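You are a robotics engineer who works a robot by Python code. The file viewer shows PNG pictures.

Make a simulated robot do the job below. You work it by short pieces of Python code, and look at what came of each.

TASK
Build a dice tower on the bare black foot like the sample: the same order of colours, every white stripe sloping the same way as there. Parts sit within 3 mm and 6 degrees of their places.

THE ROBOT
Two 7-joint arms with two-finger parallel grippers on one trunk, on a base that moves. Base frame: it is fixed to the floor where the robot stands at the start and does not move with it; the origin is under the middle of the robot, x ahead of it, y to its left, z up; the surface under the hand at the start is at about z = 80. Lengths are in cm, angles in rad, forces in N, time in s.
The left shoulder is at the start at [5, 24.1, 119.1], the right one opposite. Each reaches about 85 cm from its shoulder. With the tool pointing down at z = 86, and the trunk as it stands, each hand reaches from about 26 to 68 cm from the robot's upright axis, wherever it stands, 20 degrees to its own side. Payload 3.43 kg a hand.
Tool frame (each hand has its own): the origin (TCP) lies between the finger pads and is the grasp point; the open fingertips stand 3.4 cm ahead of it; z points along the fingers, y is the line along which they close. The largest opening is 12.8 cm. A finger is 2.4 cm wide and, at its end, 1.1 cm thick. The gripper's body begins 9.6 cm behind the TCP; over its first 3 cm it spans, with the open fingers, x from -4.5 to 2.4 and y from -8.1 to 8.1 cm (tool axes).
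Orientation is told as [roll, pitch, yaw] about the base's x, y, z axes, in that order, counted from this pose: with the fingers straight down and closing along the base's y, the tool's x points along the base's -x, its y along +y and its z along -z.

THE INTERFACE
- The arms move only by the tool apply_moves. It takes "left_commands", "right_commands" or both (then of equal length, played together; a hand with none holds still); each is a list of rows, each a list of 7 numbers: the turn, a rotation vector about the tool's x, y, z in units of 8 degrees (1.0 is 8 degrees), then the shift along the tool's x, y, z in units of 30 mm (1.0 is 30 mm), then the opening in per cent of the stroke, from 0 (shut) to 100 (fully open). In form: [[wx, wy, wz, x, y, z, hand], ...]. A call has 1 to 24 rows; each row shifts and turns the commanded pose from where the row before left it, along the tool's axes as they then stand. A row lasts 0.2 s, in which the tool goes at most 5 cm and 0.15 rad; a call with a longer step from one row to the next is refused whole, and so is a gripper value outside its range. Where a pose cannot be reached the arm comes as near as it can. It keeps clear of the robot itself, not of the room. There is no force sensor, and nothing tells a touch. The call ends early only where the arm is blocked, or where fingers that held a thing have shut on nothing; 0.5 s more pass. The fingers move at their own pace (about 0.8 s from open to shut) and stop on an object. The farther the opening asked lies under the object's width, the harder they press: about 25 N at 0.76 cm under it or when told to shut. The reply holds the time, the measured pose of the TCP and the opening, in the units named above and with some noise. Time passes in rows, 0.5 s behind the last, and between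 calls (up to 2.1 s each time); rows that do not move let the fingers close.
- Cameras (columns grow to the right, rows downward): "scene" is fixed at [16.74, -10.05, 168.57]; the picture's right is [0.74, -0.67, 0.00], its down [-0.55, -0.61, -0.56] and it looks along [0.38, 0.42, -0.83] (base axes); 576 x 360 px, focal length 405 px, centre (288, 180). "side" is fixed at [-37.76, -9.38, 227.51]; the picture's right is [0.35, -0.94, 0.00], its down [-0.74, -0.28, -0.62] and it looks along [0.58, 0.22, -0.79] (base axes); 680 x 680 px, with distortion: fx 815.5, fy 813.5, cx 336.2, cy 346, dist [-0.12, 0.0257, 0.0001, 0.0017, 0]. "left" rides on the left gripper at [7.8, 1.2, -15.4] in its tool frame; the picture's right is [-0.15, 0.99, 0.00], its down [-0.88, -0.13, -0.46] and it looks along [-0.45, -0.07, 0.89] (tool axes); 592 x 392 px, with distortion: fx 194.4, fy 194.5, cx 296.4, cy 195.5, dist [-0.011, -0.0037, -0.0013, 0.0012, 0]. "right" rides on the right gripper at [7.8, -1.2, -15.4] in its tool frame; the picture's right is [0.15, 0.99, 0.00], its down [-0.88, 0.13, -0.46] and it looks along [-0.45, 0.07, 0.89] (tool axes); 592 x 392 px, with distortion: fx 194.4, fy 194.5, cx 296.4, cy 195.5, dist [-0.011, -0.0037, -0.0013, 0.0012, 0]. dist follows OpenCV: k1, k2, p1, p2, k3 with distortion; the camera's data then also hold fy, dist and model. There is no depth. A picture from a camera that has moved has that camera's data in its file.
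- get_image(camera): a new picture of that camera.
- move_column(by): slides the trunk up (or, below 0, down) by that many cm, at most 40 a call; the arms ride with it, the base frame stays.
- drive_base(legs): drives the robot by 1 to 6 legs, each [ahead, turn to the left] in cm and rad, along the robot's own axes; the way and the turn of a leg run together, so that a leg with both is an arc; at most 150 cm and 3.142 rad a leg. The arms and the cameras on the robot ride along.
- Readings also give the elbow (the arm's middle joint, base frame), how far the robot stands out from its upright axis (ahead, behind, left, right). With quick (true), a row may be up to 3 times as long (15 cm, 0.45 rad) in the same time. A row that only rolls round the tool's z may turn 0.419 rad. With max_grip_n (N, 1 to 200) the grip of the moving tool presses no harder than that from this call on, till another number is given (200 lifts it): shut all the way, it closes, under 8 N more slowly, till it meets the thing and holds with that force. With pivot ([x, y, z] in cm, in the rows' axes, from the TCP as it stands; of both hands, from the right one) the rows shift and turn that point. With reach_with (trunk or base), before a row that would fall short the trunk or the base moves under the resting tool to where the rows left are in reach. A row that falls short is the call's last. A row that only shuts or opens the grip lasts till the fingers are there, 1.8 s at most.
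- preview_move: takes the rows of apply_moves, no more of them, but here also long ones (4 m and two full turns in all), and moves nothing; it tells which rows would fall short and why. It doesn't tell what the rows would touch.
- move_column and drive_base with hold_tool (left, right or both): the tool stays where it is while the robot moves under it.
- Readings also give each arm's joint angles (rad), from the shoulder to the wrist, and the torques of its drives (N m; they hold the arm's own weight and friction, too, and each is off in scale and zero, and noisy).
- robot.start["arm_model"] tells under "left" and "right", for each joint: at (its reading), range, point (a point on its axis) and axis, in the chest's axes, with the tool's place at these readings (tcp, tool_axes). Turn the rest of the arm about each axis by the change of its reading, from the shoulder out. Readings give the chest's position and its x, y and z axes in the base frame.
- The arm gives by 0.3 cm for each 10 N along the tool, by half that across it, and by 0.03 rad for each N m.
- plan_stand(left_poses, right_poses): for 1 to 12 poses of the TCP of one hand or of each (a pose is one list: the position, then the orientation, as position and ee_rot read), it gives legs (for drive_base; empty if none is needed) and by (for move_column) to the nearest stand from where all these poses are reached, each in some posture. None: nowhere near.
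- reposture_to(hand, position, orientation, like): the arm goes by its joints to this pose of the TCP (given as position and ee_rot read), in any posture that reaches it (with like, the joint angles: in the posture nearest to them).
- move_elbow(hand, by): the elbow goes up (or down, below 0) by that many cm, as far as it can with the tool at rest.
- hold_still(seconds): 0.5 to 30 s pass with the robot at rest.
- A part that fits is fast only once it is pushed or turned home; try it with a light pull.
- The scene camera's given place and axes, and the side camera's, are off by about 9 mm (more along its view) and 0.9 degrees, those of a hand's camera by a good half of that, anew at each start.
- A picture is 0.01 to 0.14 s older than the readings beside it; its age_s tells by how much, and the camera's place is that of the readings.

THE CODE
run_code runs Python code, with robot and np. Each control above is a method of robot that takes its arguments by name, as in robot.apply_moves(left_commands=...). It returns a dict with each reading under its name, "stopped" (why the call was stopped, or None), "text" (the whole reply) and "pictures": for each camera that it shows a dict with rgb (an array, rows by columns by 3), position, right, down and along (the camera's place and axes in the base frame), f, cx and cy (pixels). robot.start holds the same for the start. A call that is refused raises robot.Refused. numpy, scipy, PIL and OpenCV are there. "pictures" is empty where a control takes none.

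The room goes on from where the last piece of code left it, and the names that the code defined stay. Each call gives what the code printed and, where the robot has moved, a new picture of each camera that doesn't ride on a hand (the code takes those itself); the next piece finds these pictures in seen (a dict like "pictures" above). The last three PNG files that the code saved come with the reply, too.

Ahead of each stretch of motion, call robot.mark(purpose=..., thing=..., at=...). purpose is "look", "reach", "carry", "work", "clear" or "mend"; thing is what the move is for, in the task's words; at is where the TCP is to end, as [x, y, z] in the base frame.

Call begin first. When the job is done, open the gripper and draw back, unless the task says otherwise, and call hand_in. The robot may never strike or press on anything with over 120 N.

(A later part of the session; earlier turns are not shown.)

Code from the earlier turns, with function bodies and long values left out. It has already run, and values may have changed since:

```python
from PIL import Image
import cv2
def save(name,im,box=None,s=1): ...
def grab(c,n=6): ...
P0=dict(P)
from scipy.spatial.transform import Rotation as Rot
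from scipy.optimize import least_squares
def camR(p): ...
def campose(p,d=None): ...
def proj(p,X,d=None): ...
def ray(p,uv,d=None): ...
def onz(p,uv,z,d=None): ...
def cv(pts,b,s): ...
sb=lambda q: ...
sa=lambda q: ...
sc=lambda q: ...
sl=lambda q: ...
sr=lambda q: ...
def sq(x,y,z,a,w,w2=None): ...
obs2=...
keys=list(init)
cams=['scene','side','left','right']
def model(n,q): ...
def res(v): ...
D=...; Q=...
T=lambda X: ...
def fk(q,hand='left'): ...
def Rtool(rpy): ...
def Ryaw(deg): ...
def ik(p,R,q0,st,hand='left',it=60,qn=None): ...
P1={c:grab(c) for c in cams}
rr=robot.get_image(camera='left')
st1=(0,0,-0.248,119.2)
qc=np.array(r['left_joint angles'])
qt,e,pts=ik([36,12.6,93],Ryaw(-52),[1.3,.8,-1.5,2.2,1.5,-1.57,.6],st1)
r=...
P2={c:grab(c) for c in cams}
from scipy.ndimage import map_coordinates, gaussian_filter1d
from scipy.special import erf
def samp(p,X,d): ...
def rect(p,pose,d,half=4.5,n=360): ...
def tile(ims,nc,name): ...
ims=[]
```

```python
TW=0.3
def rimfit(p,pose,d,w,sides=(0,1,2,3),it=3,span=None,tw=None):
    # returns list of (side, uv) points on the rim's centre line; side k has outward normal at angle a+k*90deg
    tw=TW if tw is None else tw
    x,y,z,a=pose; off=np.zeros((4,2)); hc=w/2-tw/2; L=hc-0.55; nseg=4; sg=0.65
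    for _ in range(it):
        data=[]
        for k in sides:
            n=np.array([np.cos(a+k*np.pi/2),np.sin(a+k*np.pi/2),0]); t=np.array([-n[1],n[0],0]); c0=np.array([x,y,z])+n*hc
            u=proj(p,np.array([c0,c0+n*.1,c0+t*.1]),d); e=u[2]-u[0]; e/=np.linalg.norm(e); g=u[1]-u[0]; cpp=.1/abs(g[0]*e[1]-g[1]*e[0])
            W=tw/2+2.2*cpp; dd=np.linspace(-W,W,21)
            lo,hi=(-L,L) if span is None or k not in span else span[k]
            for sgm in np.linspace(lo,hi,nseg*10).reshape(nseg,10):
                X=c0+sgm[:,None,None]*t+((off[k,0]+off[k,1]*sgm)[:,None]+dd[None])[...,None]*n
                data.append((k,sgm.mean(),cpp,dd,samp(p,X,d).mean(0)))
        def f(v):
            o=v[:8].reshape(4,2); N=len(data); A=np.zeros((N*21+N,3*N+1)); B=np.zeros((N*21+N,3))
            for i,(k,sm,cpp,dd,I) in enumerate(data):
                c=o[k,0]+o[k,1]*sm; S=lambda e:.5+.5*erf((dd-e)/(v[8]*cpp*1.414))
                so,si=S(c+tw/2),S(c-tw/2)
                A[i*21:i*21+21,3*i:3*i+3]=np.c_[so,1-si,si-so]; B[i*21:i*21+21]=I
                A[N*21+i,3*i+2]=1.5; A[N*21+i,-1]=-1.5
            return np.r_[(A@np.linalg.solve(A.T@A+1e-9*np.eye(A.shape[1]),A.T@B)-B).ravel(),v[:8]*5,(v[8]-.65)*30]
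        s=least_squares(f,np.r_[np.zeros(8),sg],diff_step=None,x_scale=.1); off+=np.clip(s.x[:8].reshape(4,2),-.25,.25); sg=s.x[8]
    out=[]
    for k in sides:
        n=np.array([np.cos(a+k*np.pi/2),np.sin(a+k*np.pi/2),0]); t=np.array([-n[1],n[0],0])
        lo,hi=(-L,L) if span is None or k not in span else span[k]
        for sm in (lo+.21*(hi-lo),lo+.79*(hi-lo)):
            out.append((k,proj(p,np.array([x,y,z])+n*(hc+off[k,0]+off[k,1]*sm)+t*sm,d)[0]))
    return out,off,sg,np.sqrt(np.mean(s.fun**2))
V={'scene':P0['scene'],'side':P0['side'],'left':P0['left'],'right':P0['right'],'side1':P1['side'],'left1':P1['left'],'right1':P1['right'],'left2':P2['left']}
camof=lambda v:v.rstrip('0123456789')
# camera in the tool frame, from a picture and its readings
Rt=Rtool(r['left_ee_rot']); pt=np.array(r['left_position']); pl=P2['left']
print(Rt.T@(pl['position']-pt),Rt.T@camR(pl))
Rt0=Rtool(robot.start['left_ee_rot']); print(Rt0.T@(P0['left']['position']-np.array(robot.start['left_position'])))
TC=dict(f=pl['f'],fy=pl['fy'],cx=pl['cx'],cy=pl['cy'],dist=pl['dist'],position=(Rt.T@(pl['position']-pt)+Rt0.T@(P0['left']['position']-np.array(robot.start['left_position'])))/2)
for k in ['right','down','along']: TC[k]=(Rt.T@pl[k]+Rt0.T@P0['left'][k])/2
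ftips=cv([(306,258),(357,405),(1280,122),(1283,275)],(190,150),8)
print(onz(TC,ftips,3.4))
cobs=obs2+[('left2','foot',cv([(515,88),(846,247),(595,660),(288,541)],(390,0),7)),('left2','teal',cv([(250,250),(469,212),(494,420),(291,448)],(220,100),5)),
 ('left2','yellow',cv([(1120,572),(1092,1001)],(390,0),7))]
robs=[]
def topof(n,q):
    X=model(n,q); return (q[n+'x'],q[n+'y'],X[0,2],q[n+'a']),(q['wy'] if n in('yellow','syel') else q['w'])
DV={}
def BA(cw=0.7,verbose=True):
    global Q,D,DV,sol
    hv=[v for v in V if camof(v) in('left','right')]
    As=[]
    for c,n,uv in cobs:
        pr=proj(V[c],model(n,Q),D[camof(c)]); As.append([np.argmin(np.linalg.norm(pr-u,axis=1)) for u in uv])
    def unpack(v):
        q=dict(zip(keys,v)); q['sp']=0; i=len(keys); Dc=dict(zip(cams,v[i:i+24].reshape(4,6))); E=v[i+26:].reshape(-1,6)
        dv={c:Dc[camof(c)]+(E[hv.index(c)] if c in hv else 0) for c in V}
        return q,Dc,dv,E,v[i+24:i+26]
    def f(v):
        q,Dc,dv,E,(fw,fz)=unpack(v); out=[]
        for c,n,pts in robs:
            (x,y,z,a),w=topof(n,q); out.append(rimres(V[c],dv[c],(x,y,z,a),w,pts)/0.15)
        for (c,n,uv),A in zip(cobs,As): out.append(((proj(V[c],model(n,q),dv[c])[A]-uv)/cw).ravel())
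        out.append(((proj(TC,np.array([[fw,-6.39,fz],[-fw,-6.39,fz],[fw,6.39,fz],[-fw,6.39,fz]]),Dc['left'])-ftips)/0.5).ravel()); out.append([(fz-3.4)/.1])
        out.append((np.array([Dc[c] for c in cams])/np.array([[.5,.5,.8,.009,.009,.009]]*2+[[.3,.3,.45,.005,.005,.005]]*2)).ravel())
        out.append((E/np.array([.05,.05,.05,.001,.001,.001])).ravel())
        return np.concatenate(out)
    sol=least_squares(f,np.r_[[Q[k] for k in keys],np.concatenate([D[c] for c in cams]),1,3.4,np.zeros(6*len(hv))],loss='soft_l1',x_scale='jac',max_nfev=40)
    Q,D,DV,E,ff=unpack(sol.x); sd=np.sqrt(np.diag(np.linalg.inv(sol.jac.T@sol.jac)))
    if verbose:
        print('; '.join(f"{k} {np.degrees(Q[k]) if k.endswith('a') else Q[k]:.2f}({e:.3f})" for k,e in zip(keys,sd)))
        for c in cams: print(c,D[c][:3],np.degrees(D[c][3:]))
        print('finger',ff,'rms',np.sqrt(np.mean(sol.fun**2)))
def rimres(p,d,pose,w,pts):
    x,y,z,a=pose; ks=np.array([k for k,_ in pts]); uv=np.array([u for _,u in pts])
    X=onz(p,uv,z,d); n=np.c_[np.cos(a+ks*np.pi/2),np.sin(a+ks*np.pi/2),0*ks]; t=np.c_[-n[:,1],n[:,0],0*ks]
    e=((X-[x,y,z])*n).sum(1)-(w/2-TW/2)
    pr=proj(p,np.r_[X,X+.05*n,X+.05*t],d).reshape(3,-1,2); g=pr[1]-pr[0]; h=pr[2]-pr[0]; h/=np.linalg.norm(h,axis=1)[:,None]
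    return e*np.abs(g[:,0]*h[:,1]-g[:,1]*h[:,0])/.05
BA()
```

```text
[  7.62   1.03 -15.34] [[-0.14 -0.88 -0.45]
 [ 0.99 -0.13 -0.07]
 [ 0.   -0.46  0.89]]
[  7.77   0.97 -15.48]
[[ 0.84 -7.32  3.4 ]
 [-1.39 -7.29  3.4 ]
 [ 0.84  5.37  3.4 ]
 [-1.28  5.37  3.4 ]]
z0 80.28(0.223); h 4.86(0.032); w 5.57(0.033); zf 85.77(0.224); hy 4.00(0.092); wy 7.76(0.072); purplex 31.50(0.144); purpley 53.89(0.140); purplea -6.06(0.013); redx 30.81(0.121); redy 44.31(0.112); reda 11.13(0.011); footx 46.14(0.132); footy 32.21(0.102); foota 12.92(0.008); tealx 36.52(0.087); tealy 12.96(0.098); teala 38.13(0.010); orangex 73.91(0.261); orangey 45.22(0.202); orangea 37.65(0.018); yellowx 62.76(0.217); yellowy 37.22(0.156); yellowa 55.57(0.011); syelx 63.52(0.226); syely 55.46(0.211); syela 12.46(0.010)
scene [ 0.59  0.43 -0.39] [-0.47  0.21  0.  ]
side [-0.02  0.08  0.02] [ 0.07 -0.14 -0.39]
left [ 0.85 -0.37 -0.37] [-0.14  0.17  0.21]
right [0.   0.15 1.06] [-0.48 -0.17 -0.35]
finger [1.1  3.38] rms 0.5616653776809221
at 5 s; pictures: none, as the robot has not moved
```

```python
pairs=[('scene',n) for n in ['teal','foot','red','purple','orange']]+[('side',n) for n in ['red','purple','orange']]+[('side1','foot')]+[('left',n) for n in ['teal','foot','red','purple']]+[('left1',n) for n in ['teal','foot','red','purple']]+[('left2','teal'),('left2','foot'),('right','teal'),('right','foot'),('right','red'),('right1','teal'),('right1','foot')]
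robs=[]
for c,n in pairs:
    pose,w=topof(n,Q); pts,off,sg,e=rimfit(V[c],pose,DV[c],w); robs.append((c,n,pts)); print(c,n,off[:,0],np.degrees(off[:,1]),round(sg,2),round(e,1))
BA(cw=1.0)
for c,n,pts in robs:
    pose,w=topof(n,Q); print(c,n,rimres(V[c],DV[c],pose,w,pts))
```

```text
scene teal [-0.07 -0.03  0.09 -0.05] [0.37 0.3  1.04 0.4 ] 0.35 8.8
scene foot [ 0.01  0.08  0.06 -0.  ] [0.35 0.86 0.48 0.29] 0.32 2.9
scene red [-0.01  0.02  0.03 -0.08] [1.25 1.24 0.95 1.25] 0.4 5.3
scene purple [ 0.04  0.09 -0.01 -0.07] [ 0.39 -0.56  0.33  0.5 ] 0.45 4.0
scene orange [ 0.   -0.15  0.02  0.1 ] [ 0.03 -0.03  1.42  0.4 ] 0.48 9.1
side red [-0.    0.04  0.01 -0.05] [0.72 1.   0.89 1.1 ] 0.55 2.8
side purple [ 0.09  0.14 -0.04 -0.3 ] [0.13 1.02 0.31 6.14] 0.72 5.8
side orange [-0.03 -0.04  0.03  0.03] [-0.24 -0.91  0.33  0.99] 0.52 6.3
side1 foot [0.03 0.03 0.02 0.02] [0.61 0.31 0.15 0.17] 0.45 2.9
left teal [-0.01 -0.2   0.05  0.16] [ 0.21  0.6   0.24 -0.61] 0.74 5.6
left foot [ 0.05 -0.12 -0.02  0.14] [ 0.5  -0.02  1.47  0.57] 0.56 2.0
left red [-0.03  0.   -0.01  0.04] [-0.16  1.39 -0.66  0.87] 0.72 3.1
left purple [-0.03  0.04  0.01 -0.01] [-0.53 -0.09 -0.48  0.66] 0.79 2.2
left1 teal [ 0.03 -0.14 -0.03  0.15] [1.16 0.06 0.38 0.5 ] 0.73 3.4
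left1 foot [ 0.   -0.18 -0.01  0.17] [0.11 1.02 0.79 1.45] 0.62 1.3
left1 red [ 0.06 -0.23 -0.09  0.22] [0.63 0.82 0.71 0.38] 0.82 2.5
left1 purple [ 0.12 -0.2  -0.15  0.1 ] [ 0.36  0.05  0.28 -1.89] 0.97 3.6
left2 teal [-0.   -0.03 -0.02 -0.02] [ 1.15  0.46 -0.12  0.06] 0.64 5.1
left2 foot [ 0.03  0.01 -0.01  0.04] [0.54 0.51 0.63 0.05] 0.55 0.9
right teal [ 0.02 -0.1  -0.05 -0.09] [1.86 2.08 0.83 0.77] 0.68 4.4
right foot [-0.04  0.13 -0.01 -0.09] [ 2.07  0.17  0.7  -0.88] 0.69 1.3
right red [-0.   -0.05 -0.01  0.05] [-0.32  0.8   0.33  1.35] 0.83 2.5
right1 teal [ 0.02 -0.11 -0.02 -0.18] [ 1.64  0.23 -2.4   0.58] 0.56 6.0
right1 foot [-0.07  0.27  0.07 -0.22] [0.39 1.18 0.29 0.51] 0.64 1.2
z0 80.21(0.191); h 4.83(0.033); w 5.58(0.019); zf 85.94(0.177); hy 4.06(0.110); wy 7.77(0.091); purplex 31.64(0.120); purpley 54.02(0.114); purplea -6.15(0.006); redx 30.92(0.097); redy 44.34(0.082); reda 10.47(0.005); footx 46.16(0.098); footy 32.14(0.064); foota 12.42(0.004); tealx 36.61(0.065); tealy 12.91(0.072); teala 37.62(0.005); orangex 74.14(0.206); orangey 45.24(0.149); orangea 37.56(0.010); yellowx 62.94(0.197); yellowy 37.26(0.140); yellowa 55.70(0.013); syelx 63.57(0.191); syely 55.40(0.171); syela 12.67(0.013)
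scene [ 0.86  0.59 -0.28] [-0.35  0.11 -0.05]
side [-0.14  0.05 -0.13] [ 0.1  -0.09 -0.55]
left [ 0.78 -0.42 -0.39] [-0.28  0.33  0.39]
right [0.05 0.3  0.69] [-0.49 -0.55 -0.32]
finger [1.1  3.39] rms 0.8692203869838842
scene teal [ 0.06  0.02 -0.22 -0.29 -0.05  0.04 -0.17 -0.21]
scene foot [0.09 0.06 0.06 0.1  0.13 0.12 0.16 0.11]
scene red [-0.03  0.06 -0.01  0.06  0.04  0.08 -0.25 -0.18]
scene purple [ 0.05  0.09  0.06 -0.04  0.03  0.06  0.07  0.1 ]
scene orange [ 0.06  0.05 -0.15 -0.18 -0.04  0.11 -0.06 -0.03]
side red [-0.02 -0.04 -0.08 -0.04  0.06  0.07 -0.03  0.04]
side purple [ 0.27  0.25 -0.11  0.03 -0.01  0.01 -1.27 -0.16]
side orange [ 0.02 -0.05  0.11 -0.09  0.01  0.01 -0.1   0.05]
side1 foot [0.07 0.06 0.1  0.05 0.14 0.05 0.14 0.06]
left teal [ 0.04  0.01 -0.27 -0.2   0.07  0.03  0.06 -0.06]
left foot [-0.03  0.01 -0.   -0.06 -0.06  0.14 -0.07 -0.02]
left red [ 0.02 -0.11  0.12  0.3  -0.02 -0.28  0.    0.07]
left purple [-0.01 -0.1   0.06  0.04  0.06 -0.04  0.04  0.17]
left1 teal [-0.06  0.09  0.09  0.04  0.03  0.02  0.    0.04]
left1 foot [ 0.02 -0.02 -0.07  0.06 -0.09 -0.01 -0.2   0.01]
left1 red [ 0.    0.02 -0.03  0.02 -0.09 -0.05  0.18  0.11]
left1 purple [-0.06  0.03 -0.06 -0.08  0.01  0.09 -0.01 -0.51]
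left2 teal [-0.1   0.13 -0.05 -0.03  0.1  -0.07 -0.1  -0.19]
left2 foot [ 0.01  0.02  0.07  0.04 -0.02  0.02  0.28  0.06]
right teal [-0.14  0.11 -0.61 -0.26  0.    0.08 -0.33 -0.24]
right foot [-0.16  0.07  0.07  0.05 -0.16 -0.12  0.11 -0.09]
right red [ 0.09 -0.08 -0.03  0.02  0.07  0.02 -0.08  0.07]
right1 teal [-0.01  0.22 -0.82 -0.83  0.32 -0.21 -0.6  -0.51]
right1 foot [-0.04 -0.05 -0.03  0.16  0.03  0.01 -0.01  0.05]
at 5 s; pictures: none, as the robot has not moved
```

```python
LOG=[r]
def cur(): 
    r=LOG[-1]; return np.array(r['left_position']),Rtool(r['left_ee_rot'])
def mkrows(poses,grips,p0=None,R0_=None):
    p,R=cur() if p0 is None else (p0,R0_); rows=[]
    for (pn,Rn),g in zip(poses,grips):
        rows.append([float(x) for x in np.r_[np.degrees(Rot.from_matrix(R.T@Rn).as_rotvec())/8,R.T@(np.array(pn)-p)/3,g]]); p,R=np.array(pn),Rn
    return rows
def line(p1,R1,n,ease=True):
    p,R=cur(); w=Rot.from_matrix(R1@R.T).as_rotvec(); ts=np.arange(1,n+1)/n
    if ease: ts=.5*ts+.5*(3*ts**2-2*ts**3)
    return [(p+(np.array(p1)-p)*t,Rot.from_rotvec(w*t).as_matrix()@R) for t in ts]
def show(r):
    print('stopped:',r['stopped'],'| pos',r['left_position'],'rot',r['left_ee_rot'],'w',r['left_gripper_width'],'\n  q',r['left_joint angles'],'tq',r['left_joint torques'],'elbow uv',T(r['left_elbow'])[0],'chest',r['chest position'])
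def go(poses,grips,**kw):
    if np.isscalar(grips): grips=[grips]*len(poses)
    r=robot.apply_moves(left_commands=mkrows(poses,grips),**kw); LOG.append(r); show(r); return r
def raw(rows,**kw):
    r=robot.apply_moves(left_commands=[[float(x) for x in q] for q in rows],**kw); LOG.append(r); show(r); return r
def shot(name=None):
    p=grab('left'); p['rd']=LOG[-1]
    pt,Rt=cur(); print('cam in tool',Rt.T@(p['position']-pt),np.degrees(Rot.from_matrix(Rt.T@camR(p)@camR(TC).T).as_rotvec()))
    if name: V[name]=p
    return p
g=[Q['tealx'],Q['tealy'],84.7]
robot.mark(purpose='reach',thing='teal part',at=[float(x) for x in g])
r=go(line(g,Ryaw(np.degrees(Q['teala'])-90),6),[90,80,72,65,65,65])
print(r['pictures'].keys())
p=shot('left3'); save('a.png',p['rgb'],None,2)
```

```text
stopped: None | pos [36.61, 12.88, 84.45] rot [0.005, 0.002, -0.91] w 8.29 
  q [1.166, 1.012, -1.545, 2.269, 1.197, -1.471, 0.613] tq [9.14, 2.28, 5.07, 2.27, 0.0, 0.03, -0.02] elbow uv [ 41.6   34.53 112.19] chest [-0.04, 0.06, 119.21]
dict_keys([])
cam in tool [  7.83   1.2  -15.53] [-0.06 -0.02  0.01]
at 6 s; pictures: scene, side, a.png
```

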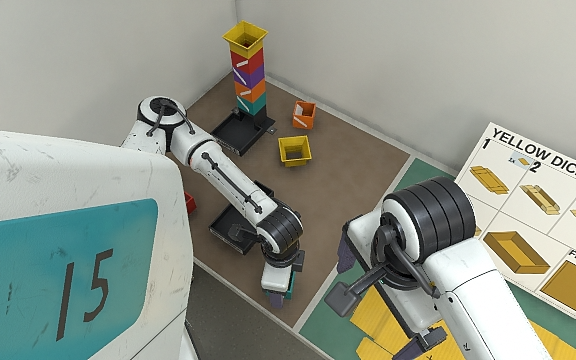

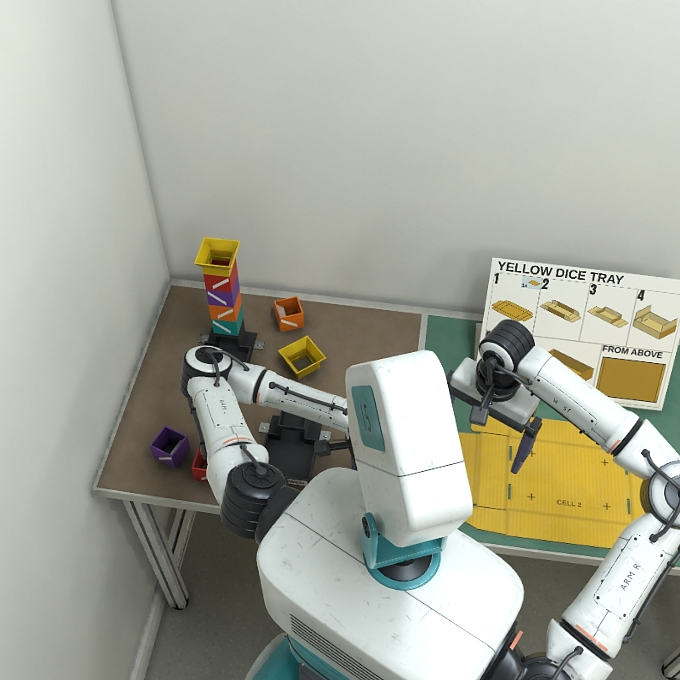

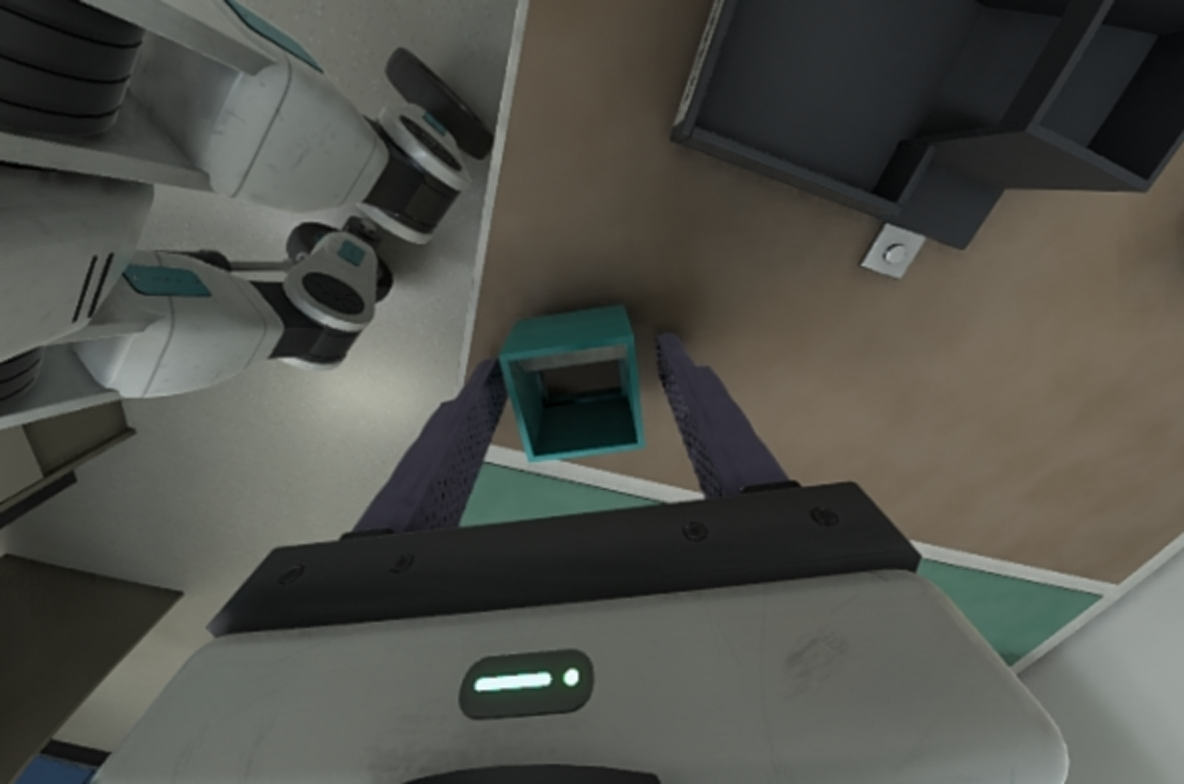

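```python
TC['position']=np.array([7.79,1.16,-15.42])
pose,w=topof('teal',Q); pts,off,sg,e=rimfit(V['left3'],pose,D['left'],w); print(off[:,0],np.degrees(off[:,1]),sg,e); robs.append(('left3','teal',pts))
pose,w=topof('foot',Q); pts2,off,sg,e=rimfit(V['left3'],pose,D['left'],w,sides=(0,2,3),span={0:(-2.2,-.8),2:(-1.2,2.1)}); print(off[:,0],np.degrees(off[:,1]),sg,e); robs.append(('left3','foot',pts2))
BA(cw=1.0)
for v in V:
    if camof(v)=='left': print(v,(DV[v]-D['left'])*[1,1,1,1000,1000,1000])
def intool(p,z0=-0.5,w=None,x0=0,y0=0,a0=0,sides=(0,1,2,3),tw=None):
    w=Q['w'] if w is None else w
    # tool frame with y,z flipped so that z is up
    F=np.diag([1.,-1,-1]); pc=dict(TC); 
    for k in ['position','right','down','along']: pc[k]=F@TC[k]
    pc['rgbf']=p['rgbf']; pose=np.array([x0,-y0,-z0,-a0],float)
    for i in range(2):
        pts,off,sg,e=rimfit(pc,pose,D['left'],w,sides=sides,tw=tw)
        s=least_squares(lambda v:rimres(pc,D['left'],v,w,pts),pose); pose=s.x
    print('in tool x,y,z,yaw(up)',pose[0].round(3),-pose[1].round(3),-pose[2].round(3),np.degrees(pose[3]).round(2),'res',s.fun,round(e,1))
    return pose,pc
_=intool(V['left3'])
```

```text
[ 0.16 -0.   -0.13  0.  ] [ 0.67  0.16 -1.1   0.3 ] 0.6399470850337831 6.326513104720066
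[-0.01  0.    0.05 -0.09] [-0.13  0.    0.05 -0.04] 0.43246251673951003 4.221675297290858
z0 80.20(0.167); h 4.83(0.032); w 5.58(0.016); zf 85.91(0.159); hy 4.05(0.109); wy 7.76(0.089); purplex 31.65(0.114); purpley 53.87(0.100); purplea -6.25(0.006); redx 30.92(0.093); redy 44.19(0.073); reda 10.38(0.005); footx 46.14(0.085); footy 31.97(0.062); foota 12.29(0.004); tealx 36.59(0.062); tealy 12.76(0.064); teala 37.55(0.005); orangex 74.08(0.176); orangey 45.03(0.142); orangea 37.48(0.010); yellowx 62.88(0.178); yellowy 37.07(0.137); yellowa 55.54(0.013); syelx 63.57(0.172); syely 55.19(0.162); syela 12.60(0.013)
scene [ 1.    0.68 -0.26] [-0.37  0.08  0.01]
side [-0.04  0.04 -0.05] [ 0.06 -0.07 -0.48]
left [ 0.68 -0.24 -0.31] [-0.04  0.22  0.42]
right [-0.07  0.29  0.71] [-0.43 -0.58 -0.29]
finger [1.1  3.39] rms 0.9113988907527268
left [-0.   -0.    0.09 -0.36  0.26  0.5 ]
left1 [ 0.02 -0.02 -0.11  0.67  0.52 -0.22]
left2 [ 0.05  0.    0.02 -1.04  0.34 -1.92]
left3 [-0.05  0.02 -0.03  0.51 -1.93  3.32]
in tool x,y,z,yaw(up) -0.107 -0.045 -0.508 -0.21 res [-0.13 -0.07  0.34 -0.15 -0.15 -0.12 -0.09  0.28] 6.3
at 6 s; pictures: none, as the robot has not moved
```

```python
from scipy.interpolate import CubicSpline, PchipInterpolator
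def curyaw(): return np.degrees(LOG[-1]['left_ee_rot'][2])
def path(wps,step=2.6,ang=7.0,nmin=3):
    # smooth path through way points [x,y,z,yaw_deg]; the tool is levelled on the way
    p,R=cur(); W=np.array([[*p,curyaw()]]+[list(w) for w in wps],float)
    sc_=np.array([step,step,step,ang]); dl=np.maximum(np.linalg.norm(np.diff(W[:,:3],axis=0),axis=1)/step,np.abs(np.diff(W[:,3]))/ang)
    s=np.r_[0,np.cumsum(dl)]; f=PchipInterpolator(s,W); ss=np.linspace(0,s[-1],400); Y=f(ss)
    L=np.r_[0,np.cumsum(np.maximum(np.linalg.norm(np.diff(Y[:,:3],axis=0),axis=1)/step,np.abs(np.diff(Y[:,3]))/ang))]
    n=max(nmin,int(np.ceil(L[-1]+1))); wgt=np.ones(n); wgt[0]=wgt[-1]=.5; ts=np.cumsum(wgt)/wgt.sum()
    Z=f(np.interp(ts*L[-1],L,ss)); rp=np.array(LOG[-1]['left_ee_rot'][:2])
    return [(z[:3],Rtool([*(rp*(1-t*LEV)),np.radians(z[3])])) for z,t in zip(Z,ts)]
LEV=0.7
r=raw([[0,0,0,0,0,0,0]],max_grip_n=25)
assert 5.0<r['left_gripper_width']<6.0
pg=shot(); _=intool(pg)
robot.mark(purpose='carry',thing='teal part',at=[46.1,32.0,90.2])
r=go(path([[36.7,13.1,88.5,-53],[39.5,18,93,-63],[44.3,26.3,93.6,-77.6]]))
p=shot('left4'); _=intool(p); save('a.png',p['rgb'],None,2)
ps=grab('scene'); save('b.png',ps['rgb'],(200,150,330,270),8)
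```

```text
stopped: None | pos [36.61, 12.89, 84.46] rot [0.005, 0.0, -0.91] w 5.52 
  q [1.166, 1.012, -1.545, 2.269, 1.196, -1.471, 0.613] tq [9.29, 1.97, 5.08, 1.98, 0.02, -0.03, -0.01] elbow uv [ 41.69  34.4  111.88] chest [-0.05, 0.06, 119.21]
cam in tool [  7.82   1.2  -15.53] [-0.05  0.06  0.01]
in tool x,y,z,yaw(up) -0.124 -0.019 -0.477 -0.15 res [-0.09 -0.1   0.25 -0.05 -0.17 -0.09 -0.03  0.21] 7.2
Traceback (most recent call last):
  File "code17", line 18, in <module>
    r=go(path([[36.7,13.1,88.5,-53],[39.5,18,93,-63],[44.3,26.3,93.6,-77.6]]))
TypeError: go() missing 1 required positional argument: 'grips'
at 8 s; pictures: scene, side
```

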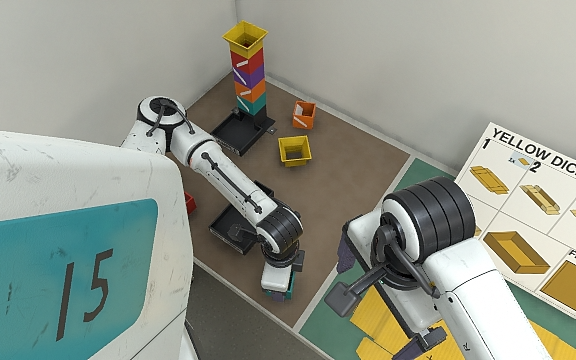

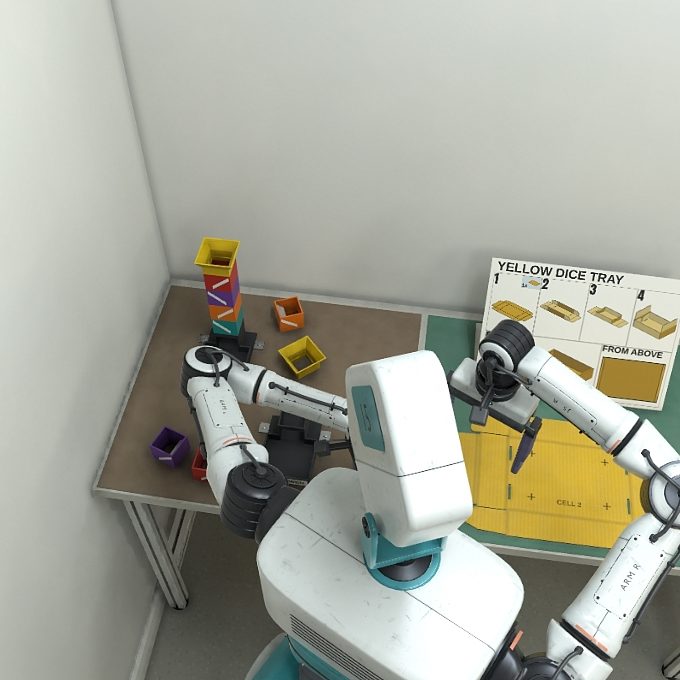

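```python
robot.mark(purpose='carry',thing='teal part',at=[46.1,32.0,90.2])
ps_=path([[36.7,13.1,88.5,-53],[39.5,18,93,-63],[44.3,26.3,93.6,-77.6]])
print(robot.preview_move(left_commands=mkrows(ps_,[0]*len(ps_)))['text'])
r=go(ps_,0)
p=shot('left4'); _=intool(p); save('a.png',p['rgb'],None,2)
ps=grab('scene'); save('b.png',ps['rgb'],(200,150,330,270),8)
```

```text
every row is in reach
stopped: None | pos [44.29, 26.11, 93.83] rot [0.004, -0.004, -1.351] w 5.5 
  q [1.309, 1.389, -1.346, 2.105, 1.511, -1.562, -0.393] tq [7.82, 3.74, 5.67, 0.04, -0.51, -0.55, -0.03] elbow uv [ 35.62  42.82 117.9 ] chest [-0.04, 0.03, 119.21]
cam in tool [  7.49   1.2  -15.19] [0.   0.02 0.08]
in tool x,y,z,yaw(up) -0.32 0.335 -0.085 -6.19 res [ 5.2   2.79 -8.72  0.76  4.57  6.6  -0.93 -7.16] 6.3
at 10 s; pictures: scene, side, a.png, b.png
```

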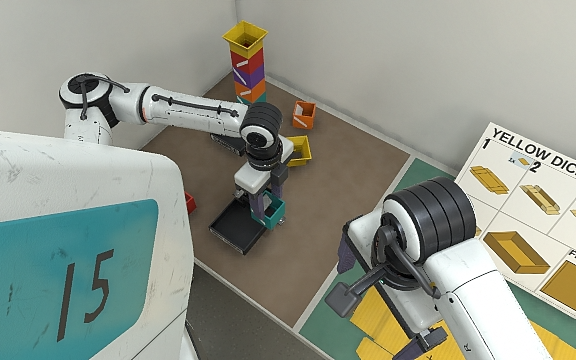

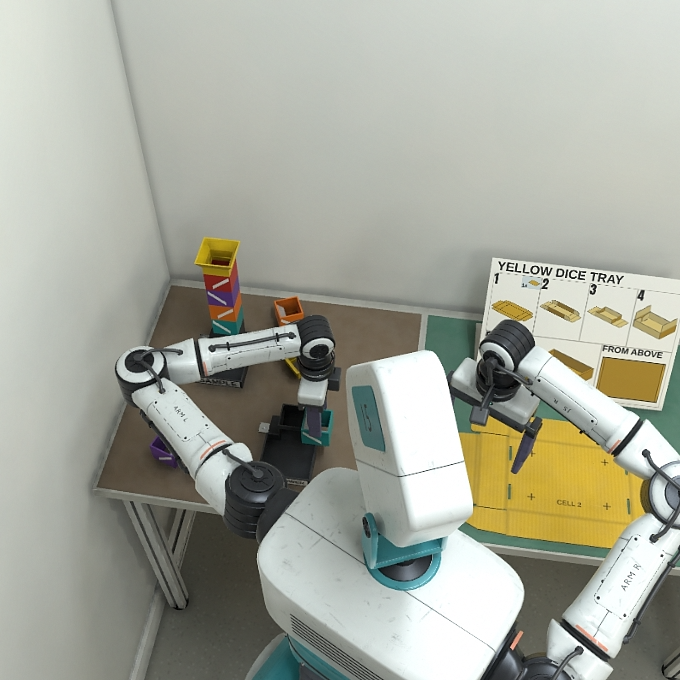

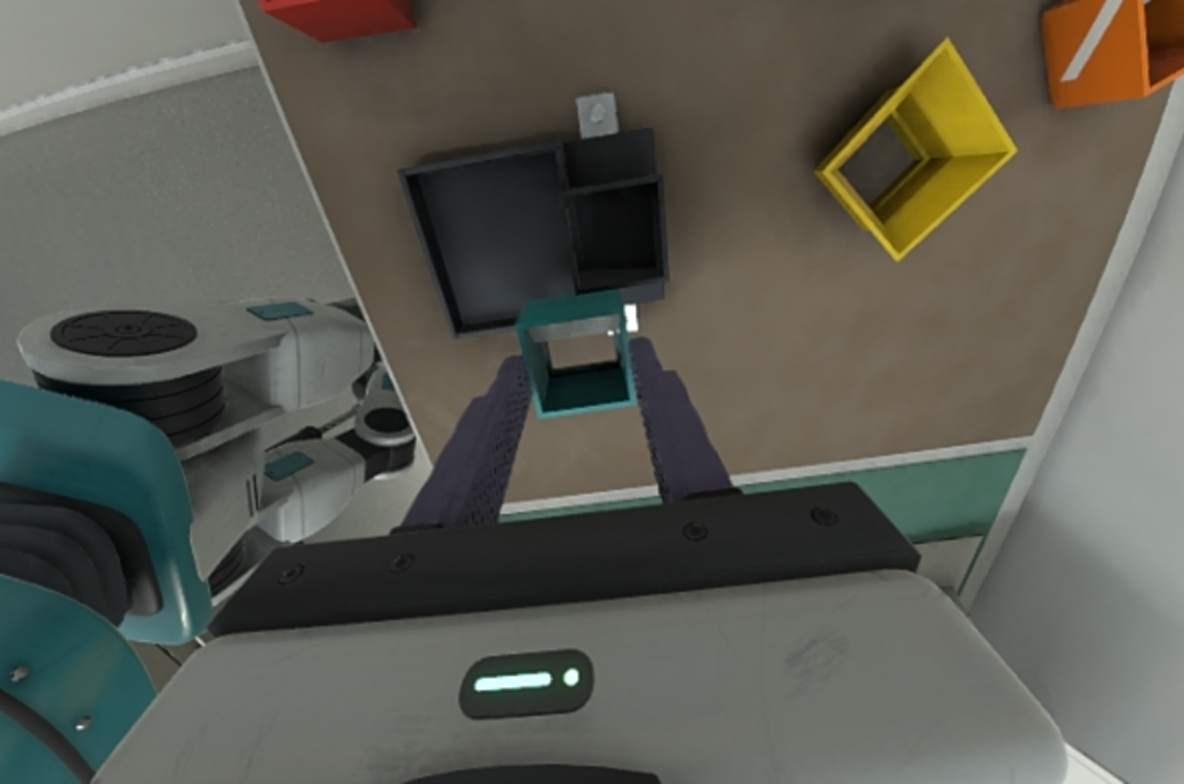

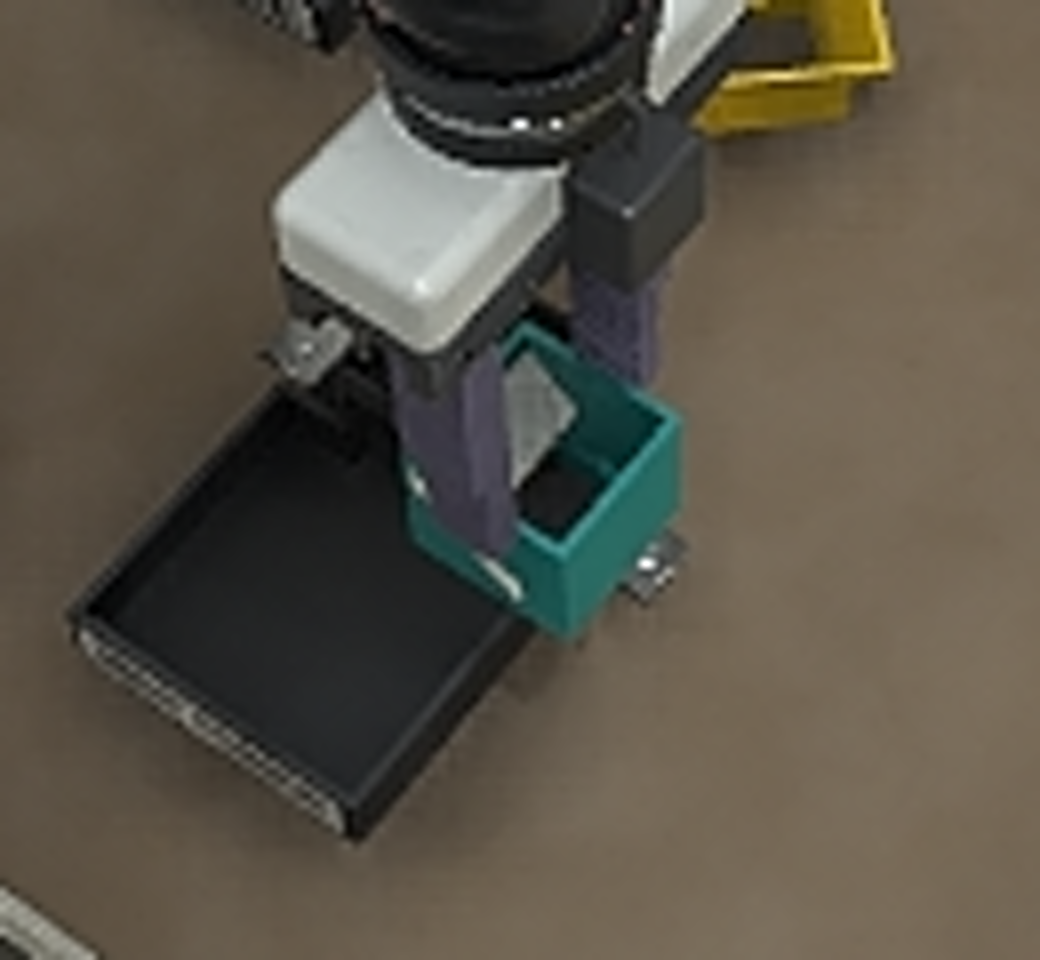

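```python
tile([cv2.resize(np.clip(x['rgbf'][130:250,230:350]*1.7,0,255),None,fx=6,fy=6,interpolation=cv2.INTER_CUBIC) for x in (pg,p)],2,'a.png')
for z0 in (1.5,2.2,2.9): _=intool(p,z0=z0)
pd=grab('side'); save('b.png',pd['rgb'],(260,370,360,470),10)
print(LOG[-2]['text']);print(LOG[-1]['text'])
```

```text
in tool x,y,z,yaw(up) -0.878 -0.2 4.552 -0.21 res [-4.66  1.14  3.86 -0.39 -2.   -2.23  1.83  1.71] 7.3
in tool x,y,z,yaw(up) -0.04 -0.122 2.794 0.16 res [-0.38 -0.53  0.3   0.69 -0.53 -0.62  0.54  0.4 ] 6.5
in tool x,y,z,yaw(up) -0.223 -0.053 3.259 1.06 res [-0.1   0.13  0.34 -0.4  -0.08  0.12 -0.18  0.13] 6.6
time: 7.5
left_position: [36.61, 12.89, 84.46]
left_ee_rot: [0.005, 0.0, -0.91]
left_gripper_width: 5.52
left_joint angles: [1.166, 1.012, -1.545, 2.269, 1.196, -1.471, 0.613]
left_joint torques: [9.29, 1.97, 5.08, 1.98, 0.02, -0.03, -0.01]
left_elbow: [33.26, 42.61, 111.88]
right_position: [36.75, -6.44, 114.98]
right_ee_rot: [-0.001, -0.002, -0.247]
right_gripper_width: 12.8
right_joint angles: [2.035, 0.138, -1.477, 1.559, -1.108, 1.723, -1.663]
right_joint torques: [12.5, 1.47, 7.13, -3.46, -0.06, 0.01, -0.04]
right_elbow: [25.18, -33.77, 133.38]
left joints allow a turn about the tool's z of: [3.665, -2.443]
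trunk travel left (down, up): [-36.2, 3.9]
robot x, y, heading: [0.09, -0.02, -0.248]
stands out: [41.6, 28.0, 55.2, 31.8]
chest position: [-0.05, 0.06, 119.21]
chest axes: [[0.9693, -0.246, 0.0], [0.246, 0.9693, 0.0], [0.0, 0.0, 1.0]]
time: 10.0
left_position: [44.29, 26.11, 93.83]
left_ee_rot: [0.004, -0.004, -1.351]
left_gripper_width: 5.5
left_joint angles: [1.309, 1.389, -1.346, 2.105, 1.511, -1.562, -0.393]
left_joint torques: [7.82, 3.74, 5.67, 0.04, -0.51, -0.55, -0.03]
left_elbow: [25.51, 49.51, 117.9]
right_position: [36.76, -6.49, 114.98]
right_ee_rot: [0.001, -0.002, -0.25]
right_gripper_width: 12.8
right_joint angles: [2.035, 0.14, -1.477, 1.559, -1.108, 1.723, -1.663]
right_joint torques: [12.32, 0.55, 6.93, -3.5, -0.06, -0.01, -0.06]
right_elbow: [24.71, -33.9, 133.27]
left joints allow a turn about the tool's z of: [2.443, -3.316]
trunk travel left (down, up): [-36.2, 3.9]
robot x, y, heading: [0.09, -0.03, -0.248]
stands out: [43.4, 28.0, 60.6, 31.9]
chest position: [-0.04, 0.03, 119.21]
chest axes: [[0.9692, -0.2461, -0.0001], [0.2461, 0.9692, 0.0002], [0.0001, -0.0003, 1.0]]
at 10 s; pictures: a.png, b.png
```

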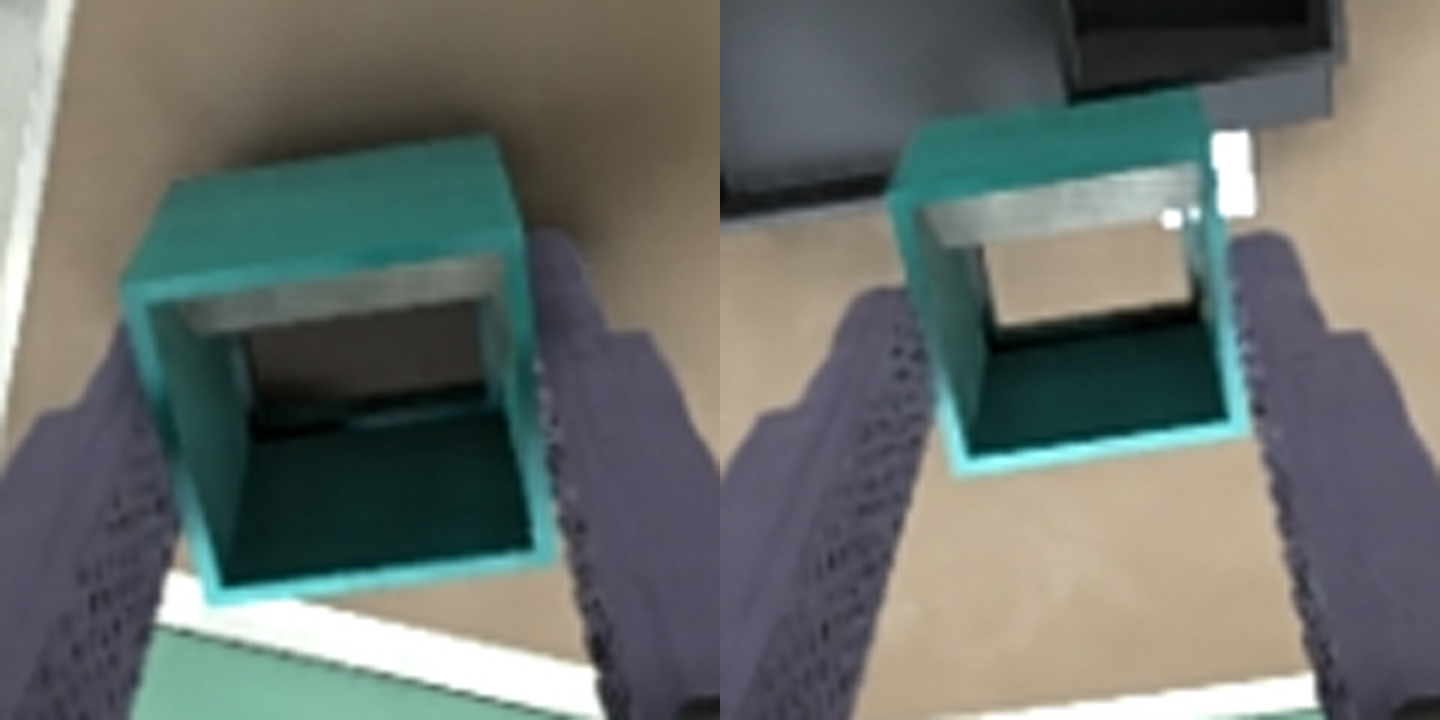

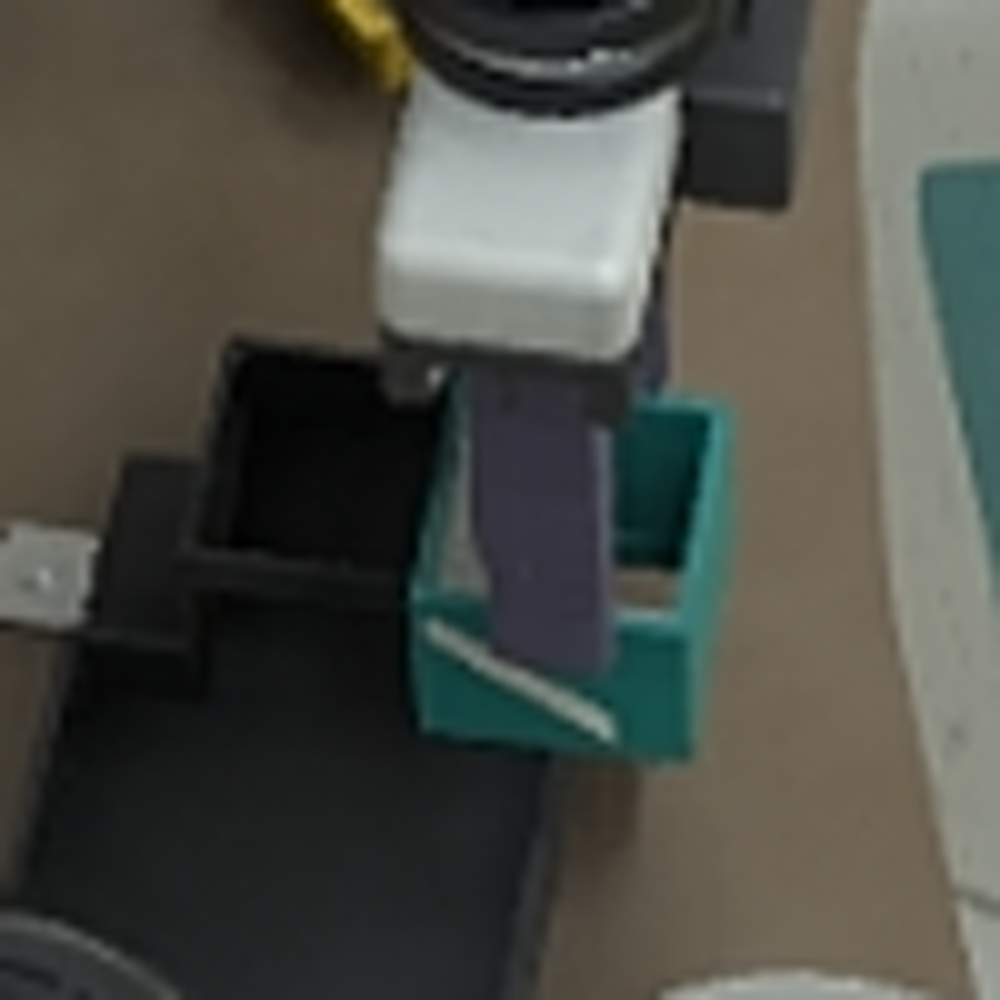

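```python
p4=V['left4']
pose,w=topof('foot',Q); ptsf,off,sg,e=rimfit(p4,pose,D['left'],w); print('foot',off[:,0],np.degrees(off[:,1]),sg,e)
s=least_squares(lambda v:rimres(p4,D['left'],v,w,ptsf),pose); print(s.x,np.degrees(s.x[3]),s.fun)
pose_t,pc=intool(p4,z0=3.1,x0=-.2)
ims=[rect(p4,pose,D['left'],n=480)*3,rect(pc,pose_t,D['left'],n=480)*1.7]
for im in ims:
    for i in (240-149,240+149):
        for j in (240-149,240+149): im[i-2:i+2,j-2:j+2]=(255,0,0)
tile(ims,2,'a.png')
save('b.png',np.clip(p4['rgbf']*2,0,255).astype(np.uint8),(240,80,350,215),10)
```

```text
foot [-0.08 -0.07 -0.03  0.07] [ 0.01  0.38  0.28 -0.58] 0.48581542577937353 2.6236715415301592
[46.14 31.88 85.67  0.21] 12.221835049172224 [-0.21 -0.24  0.12  0.26 -0.27 -0.18  0.35  0.12]
in tool x,y,z,yaw(up) -0.221 -0.054 3.254 1.08 res [-0.1   0.13  0.36 -0.41 -0.09  0.12 -0.18  0.14] 6.7
at 10 s; pictures: a.png, b.png
```

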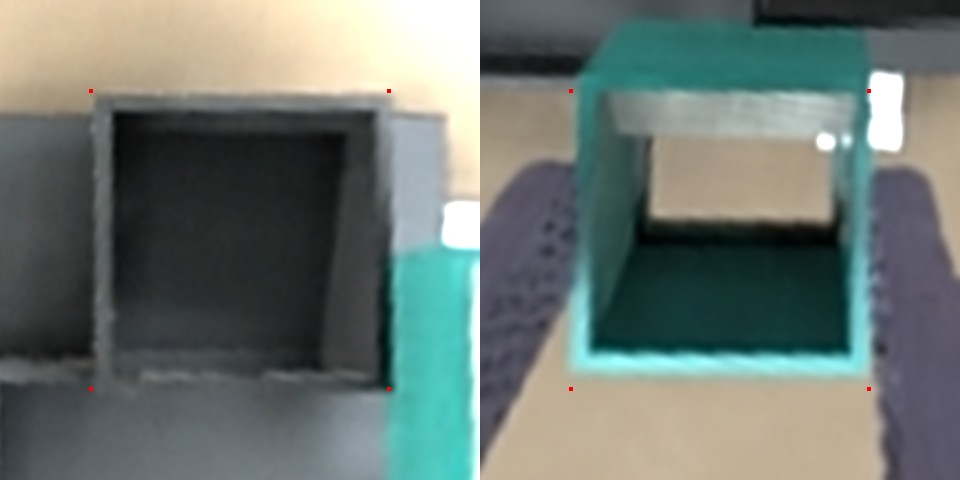

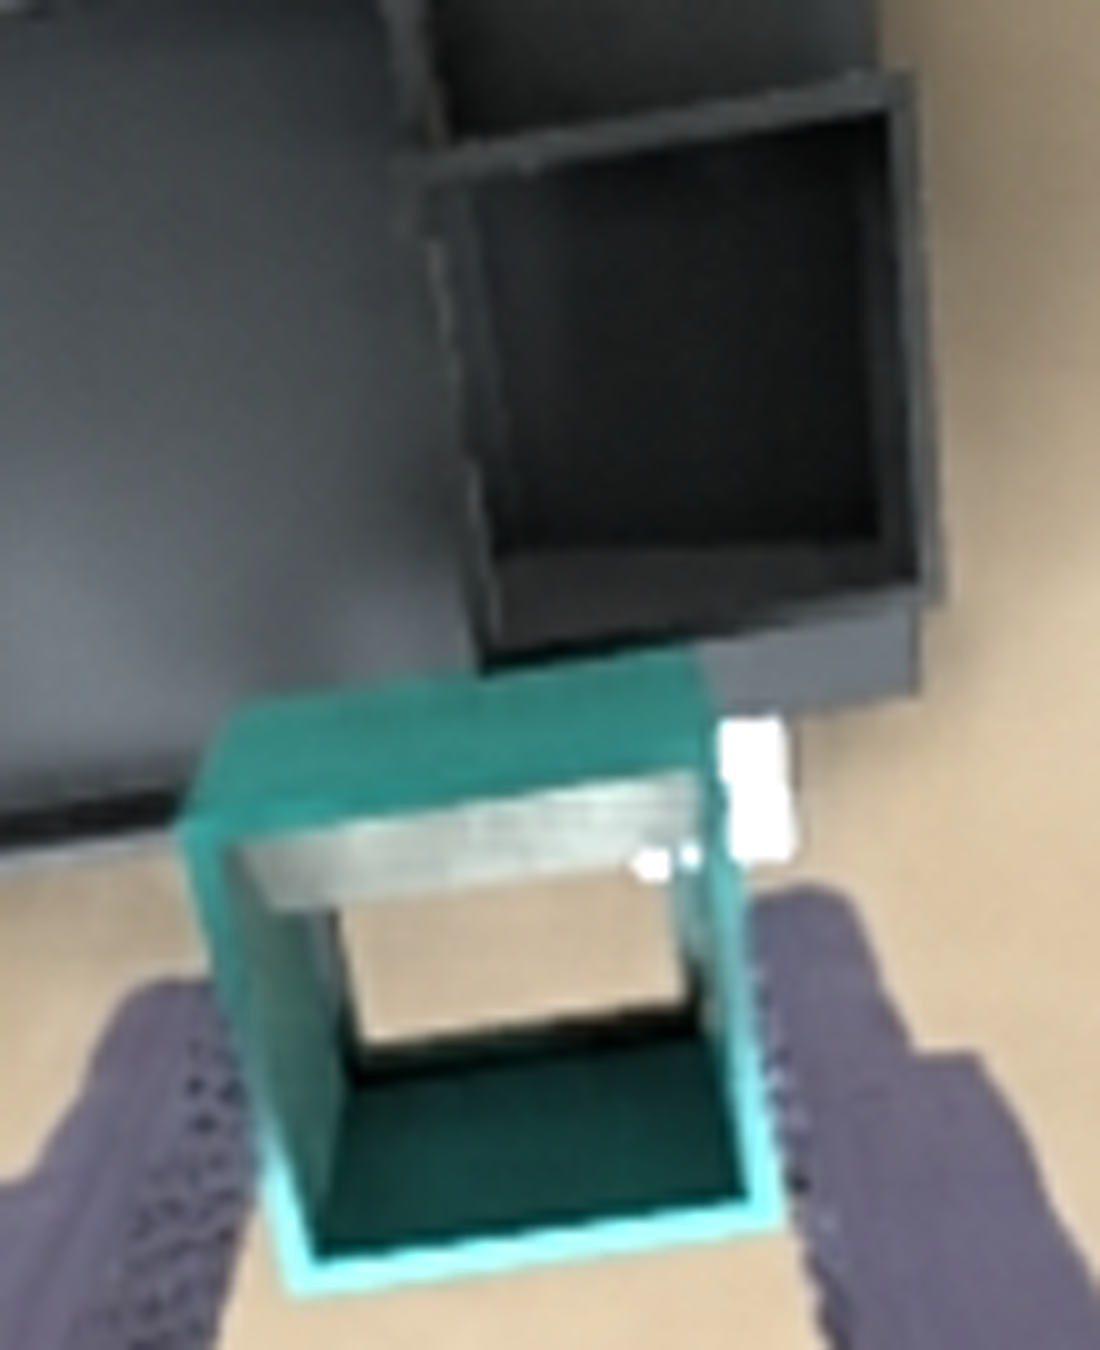

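```python
a=2.79;b=2.49;H=4.83
# part frame: x forward (u), y left (v), z up, origin at the top centre
Lh=np.array([[-a,a,0],[a,-a,0],[-a,-a,0],[-b,b,0],[b,b,0],[b,-b,0],[-b,-b,0],[-a,a,-H],[a,a,-H]])
uh=cv([(178,820),(786,1224),(288,1300),(222,848),(700,770),(748,1194),(316,1262),(228,712),(698,642)],(240,80),10)
Ls=np.array([[a,a,0],[a,-a,0],[-a,-a,0],[-a,-a,-H],[a,-a,-H],[-a,a,-H]]); us=cv([(527,322),(682,412),(560,555),(570,642),(682,512),(412,528)],(200,150),8)
Ld=np.array([[a,-a,0],[-a,-a,0],[-a,a,0],[-a,-a,-H],[-a,a,-H]]); ud=cv([(733,402),(700,628),(412,592),(692,762),(420,728)],(260,370),10)
def f(v,k=1):
    R=Rot.from_euler('xyz',v[3:]).as_matrix(); X=lambda L:L@R.T+v[:3]
    return np.r_[(proj(p4,X(Lh),D['left'])-uh).ravel(),k*(proj(ps,X(Ls),D['scene'])-us).ravel(),k*(proj(pd,X(Ld),D['side'])-ud).ravel()]
def tcpcam(p):
    Rt=camR(p)@camR(TC).T; return p['position']-Rt@TC['position'],Rt
pt,Rt=tcpcam(p4); print('tcp by cam',pt)
for k in (1,0):
    s=least_squares(f,[44.3,26,91,0,0,.21],args=(k,)); print(s.x[:3],np.degrees(s.x[3:]),'in tool',Rt.T@(s.x[:3]-pt),'rel foot',T(s.x[:3]-[46.14,31.9,85.85]),'\n',s.fun)
```

```text
tcp by cam [44.39 25.83 93.59]
[44.44 25.88 90.31] [-0.75  1.85 11.99] in tool [0.05 0.05 3.29] rel foot [[-2.96 -5.51  4.46]] 
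 [ 0.1  -0.05  0.01  0.2   0.56 -0.24 -0.68 -0.42  0.73 -0.13  0.88  1.24 -0.15  0.89  0.61 -0.58 -1.05 -0.6  -0.18 -0.34  0.14  0.57  0.25  0.12
 -0.42  0.01  0.07 -0.75  0.19  1.7   0.07  0.26 -1.14  0.27 -0.07  0.22 -0.07  0.26  0.03  0.05]
[44.42 25.8  90.1 ] [-1.08  1.59 12.12] in tool [-0.02  0.01  3.5 ] rel foot [[-3.   -5.58  4.25]] 
 [ 0.22  0.01 -0.4  -0.07  0.61 -0.59 -0.6  -0.39  0.2  -0.05  0.48  0.98 -0.12  0.55  0.87 -0.22 -1.27 -0.21 -0.    0.    0.    0.    0.    0.
 -0.    0.    0.   -0.    0.    0.    0.    0.   -0.    0.    0.    0.    0.    0.    0.    0.  ]
at 10 s; pictures: none, as the robot has not moved
```

```python
def tri(items):
    A=np.zeros((3,3));B=np.zeros(3)
    for p_,uv,d in items:
        t,v=ray(p_,uv,d); v=v[0]/np.linalg.norm(v[0]); M=np.eye(3)-np.outer(v,v); A+=M;B+=M@t
    X=np.linalg.solve(A,B); return X,[proj(p_,X,d)[0]-np.ravel(uv) for p_,uv,d in items]
print('bracket corner',tri([(V['left2'],cv([(36,853)],(390,0),7),DV['left2']),(V['left3'],cv([(861,264)],(0,0),2),DV['left3'])]))
print('bracket corner',tri([(V['left2'],cv([(135,890)],(390,0),7),DV['left2']),(V['left3'],cv([(901,279)],(0,0),2),DV['left3']),(p4,cv([(795,858)],(240,80),10),D['left'])]))
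print('left bracket',tri([(V['left2'],cv([(424,54)],(390,0),7),DV['left2']),(p4,cv([(582,139)],(0,0),2),D['left'])]))
s6=least_squares(f,[44.3,26,91,0,0,.21],args=(1,)).x
def g(v):
    R=Rot.from_euler('xyz',s6[3:]).as_matrix(); L=np.array([[-v[0],-v[0],-v[1]],[v[0],-v[0],-v[1]]])
    return (proj(p4,L@R.T+s6[:3],D['left'])-cv([(362,1048),(690,1000)],(240,80),10)).ravel()
s=least_squares(g,[2.1,5.6]); print(s.x,s.fun)
save('a.png',np.clip(V['left2']['rgbf']*1.4,0,255).astype(np.uint8),(510,55,592,150),12)
save('b.png',np.clip(p4['rgbf']*1.4,0,255).astype(np.uint8),(400,0,592,140),7)
```

```text
bracket corner (array([46.37, 24.19, 80.36]), [array([ 0.05, -0.11]), array([-0.08,  0.16])])
bracket corner (array([48.86, 24.7 , 80.12]), [array([0.57, 0.13]), array([-0.64,  0.04]), array([-0.21, -0.07])])
left bracket (array([43.74, 37.1 , 79.86]), [array([-0. ,  0.4]), array([-0.22, -0.24])])
[2.29 5.79] [-0.39  0.06 -0.31 -0.04]
at 10 s; pictures: a.png, b.png
```

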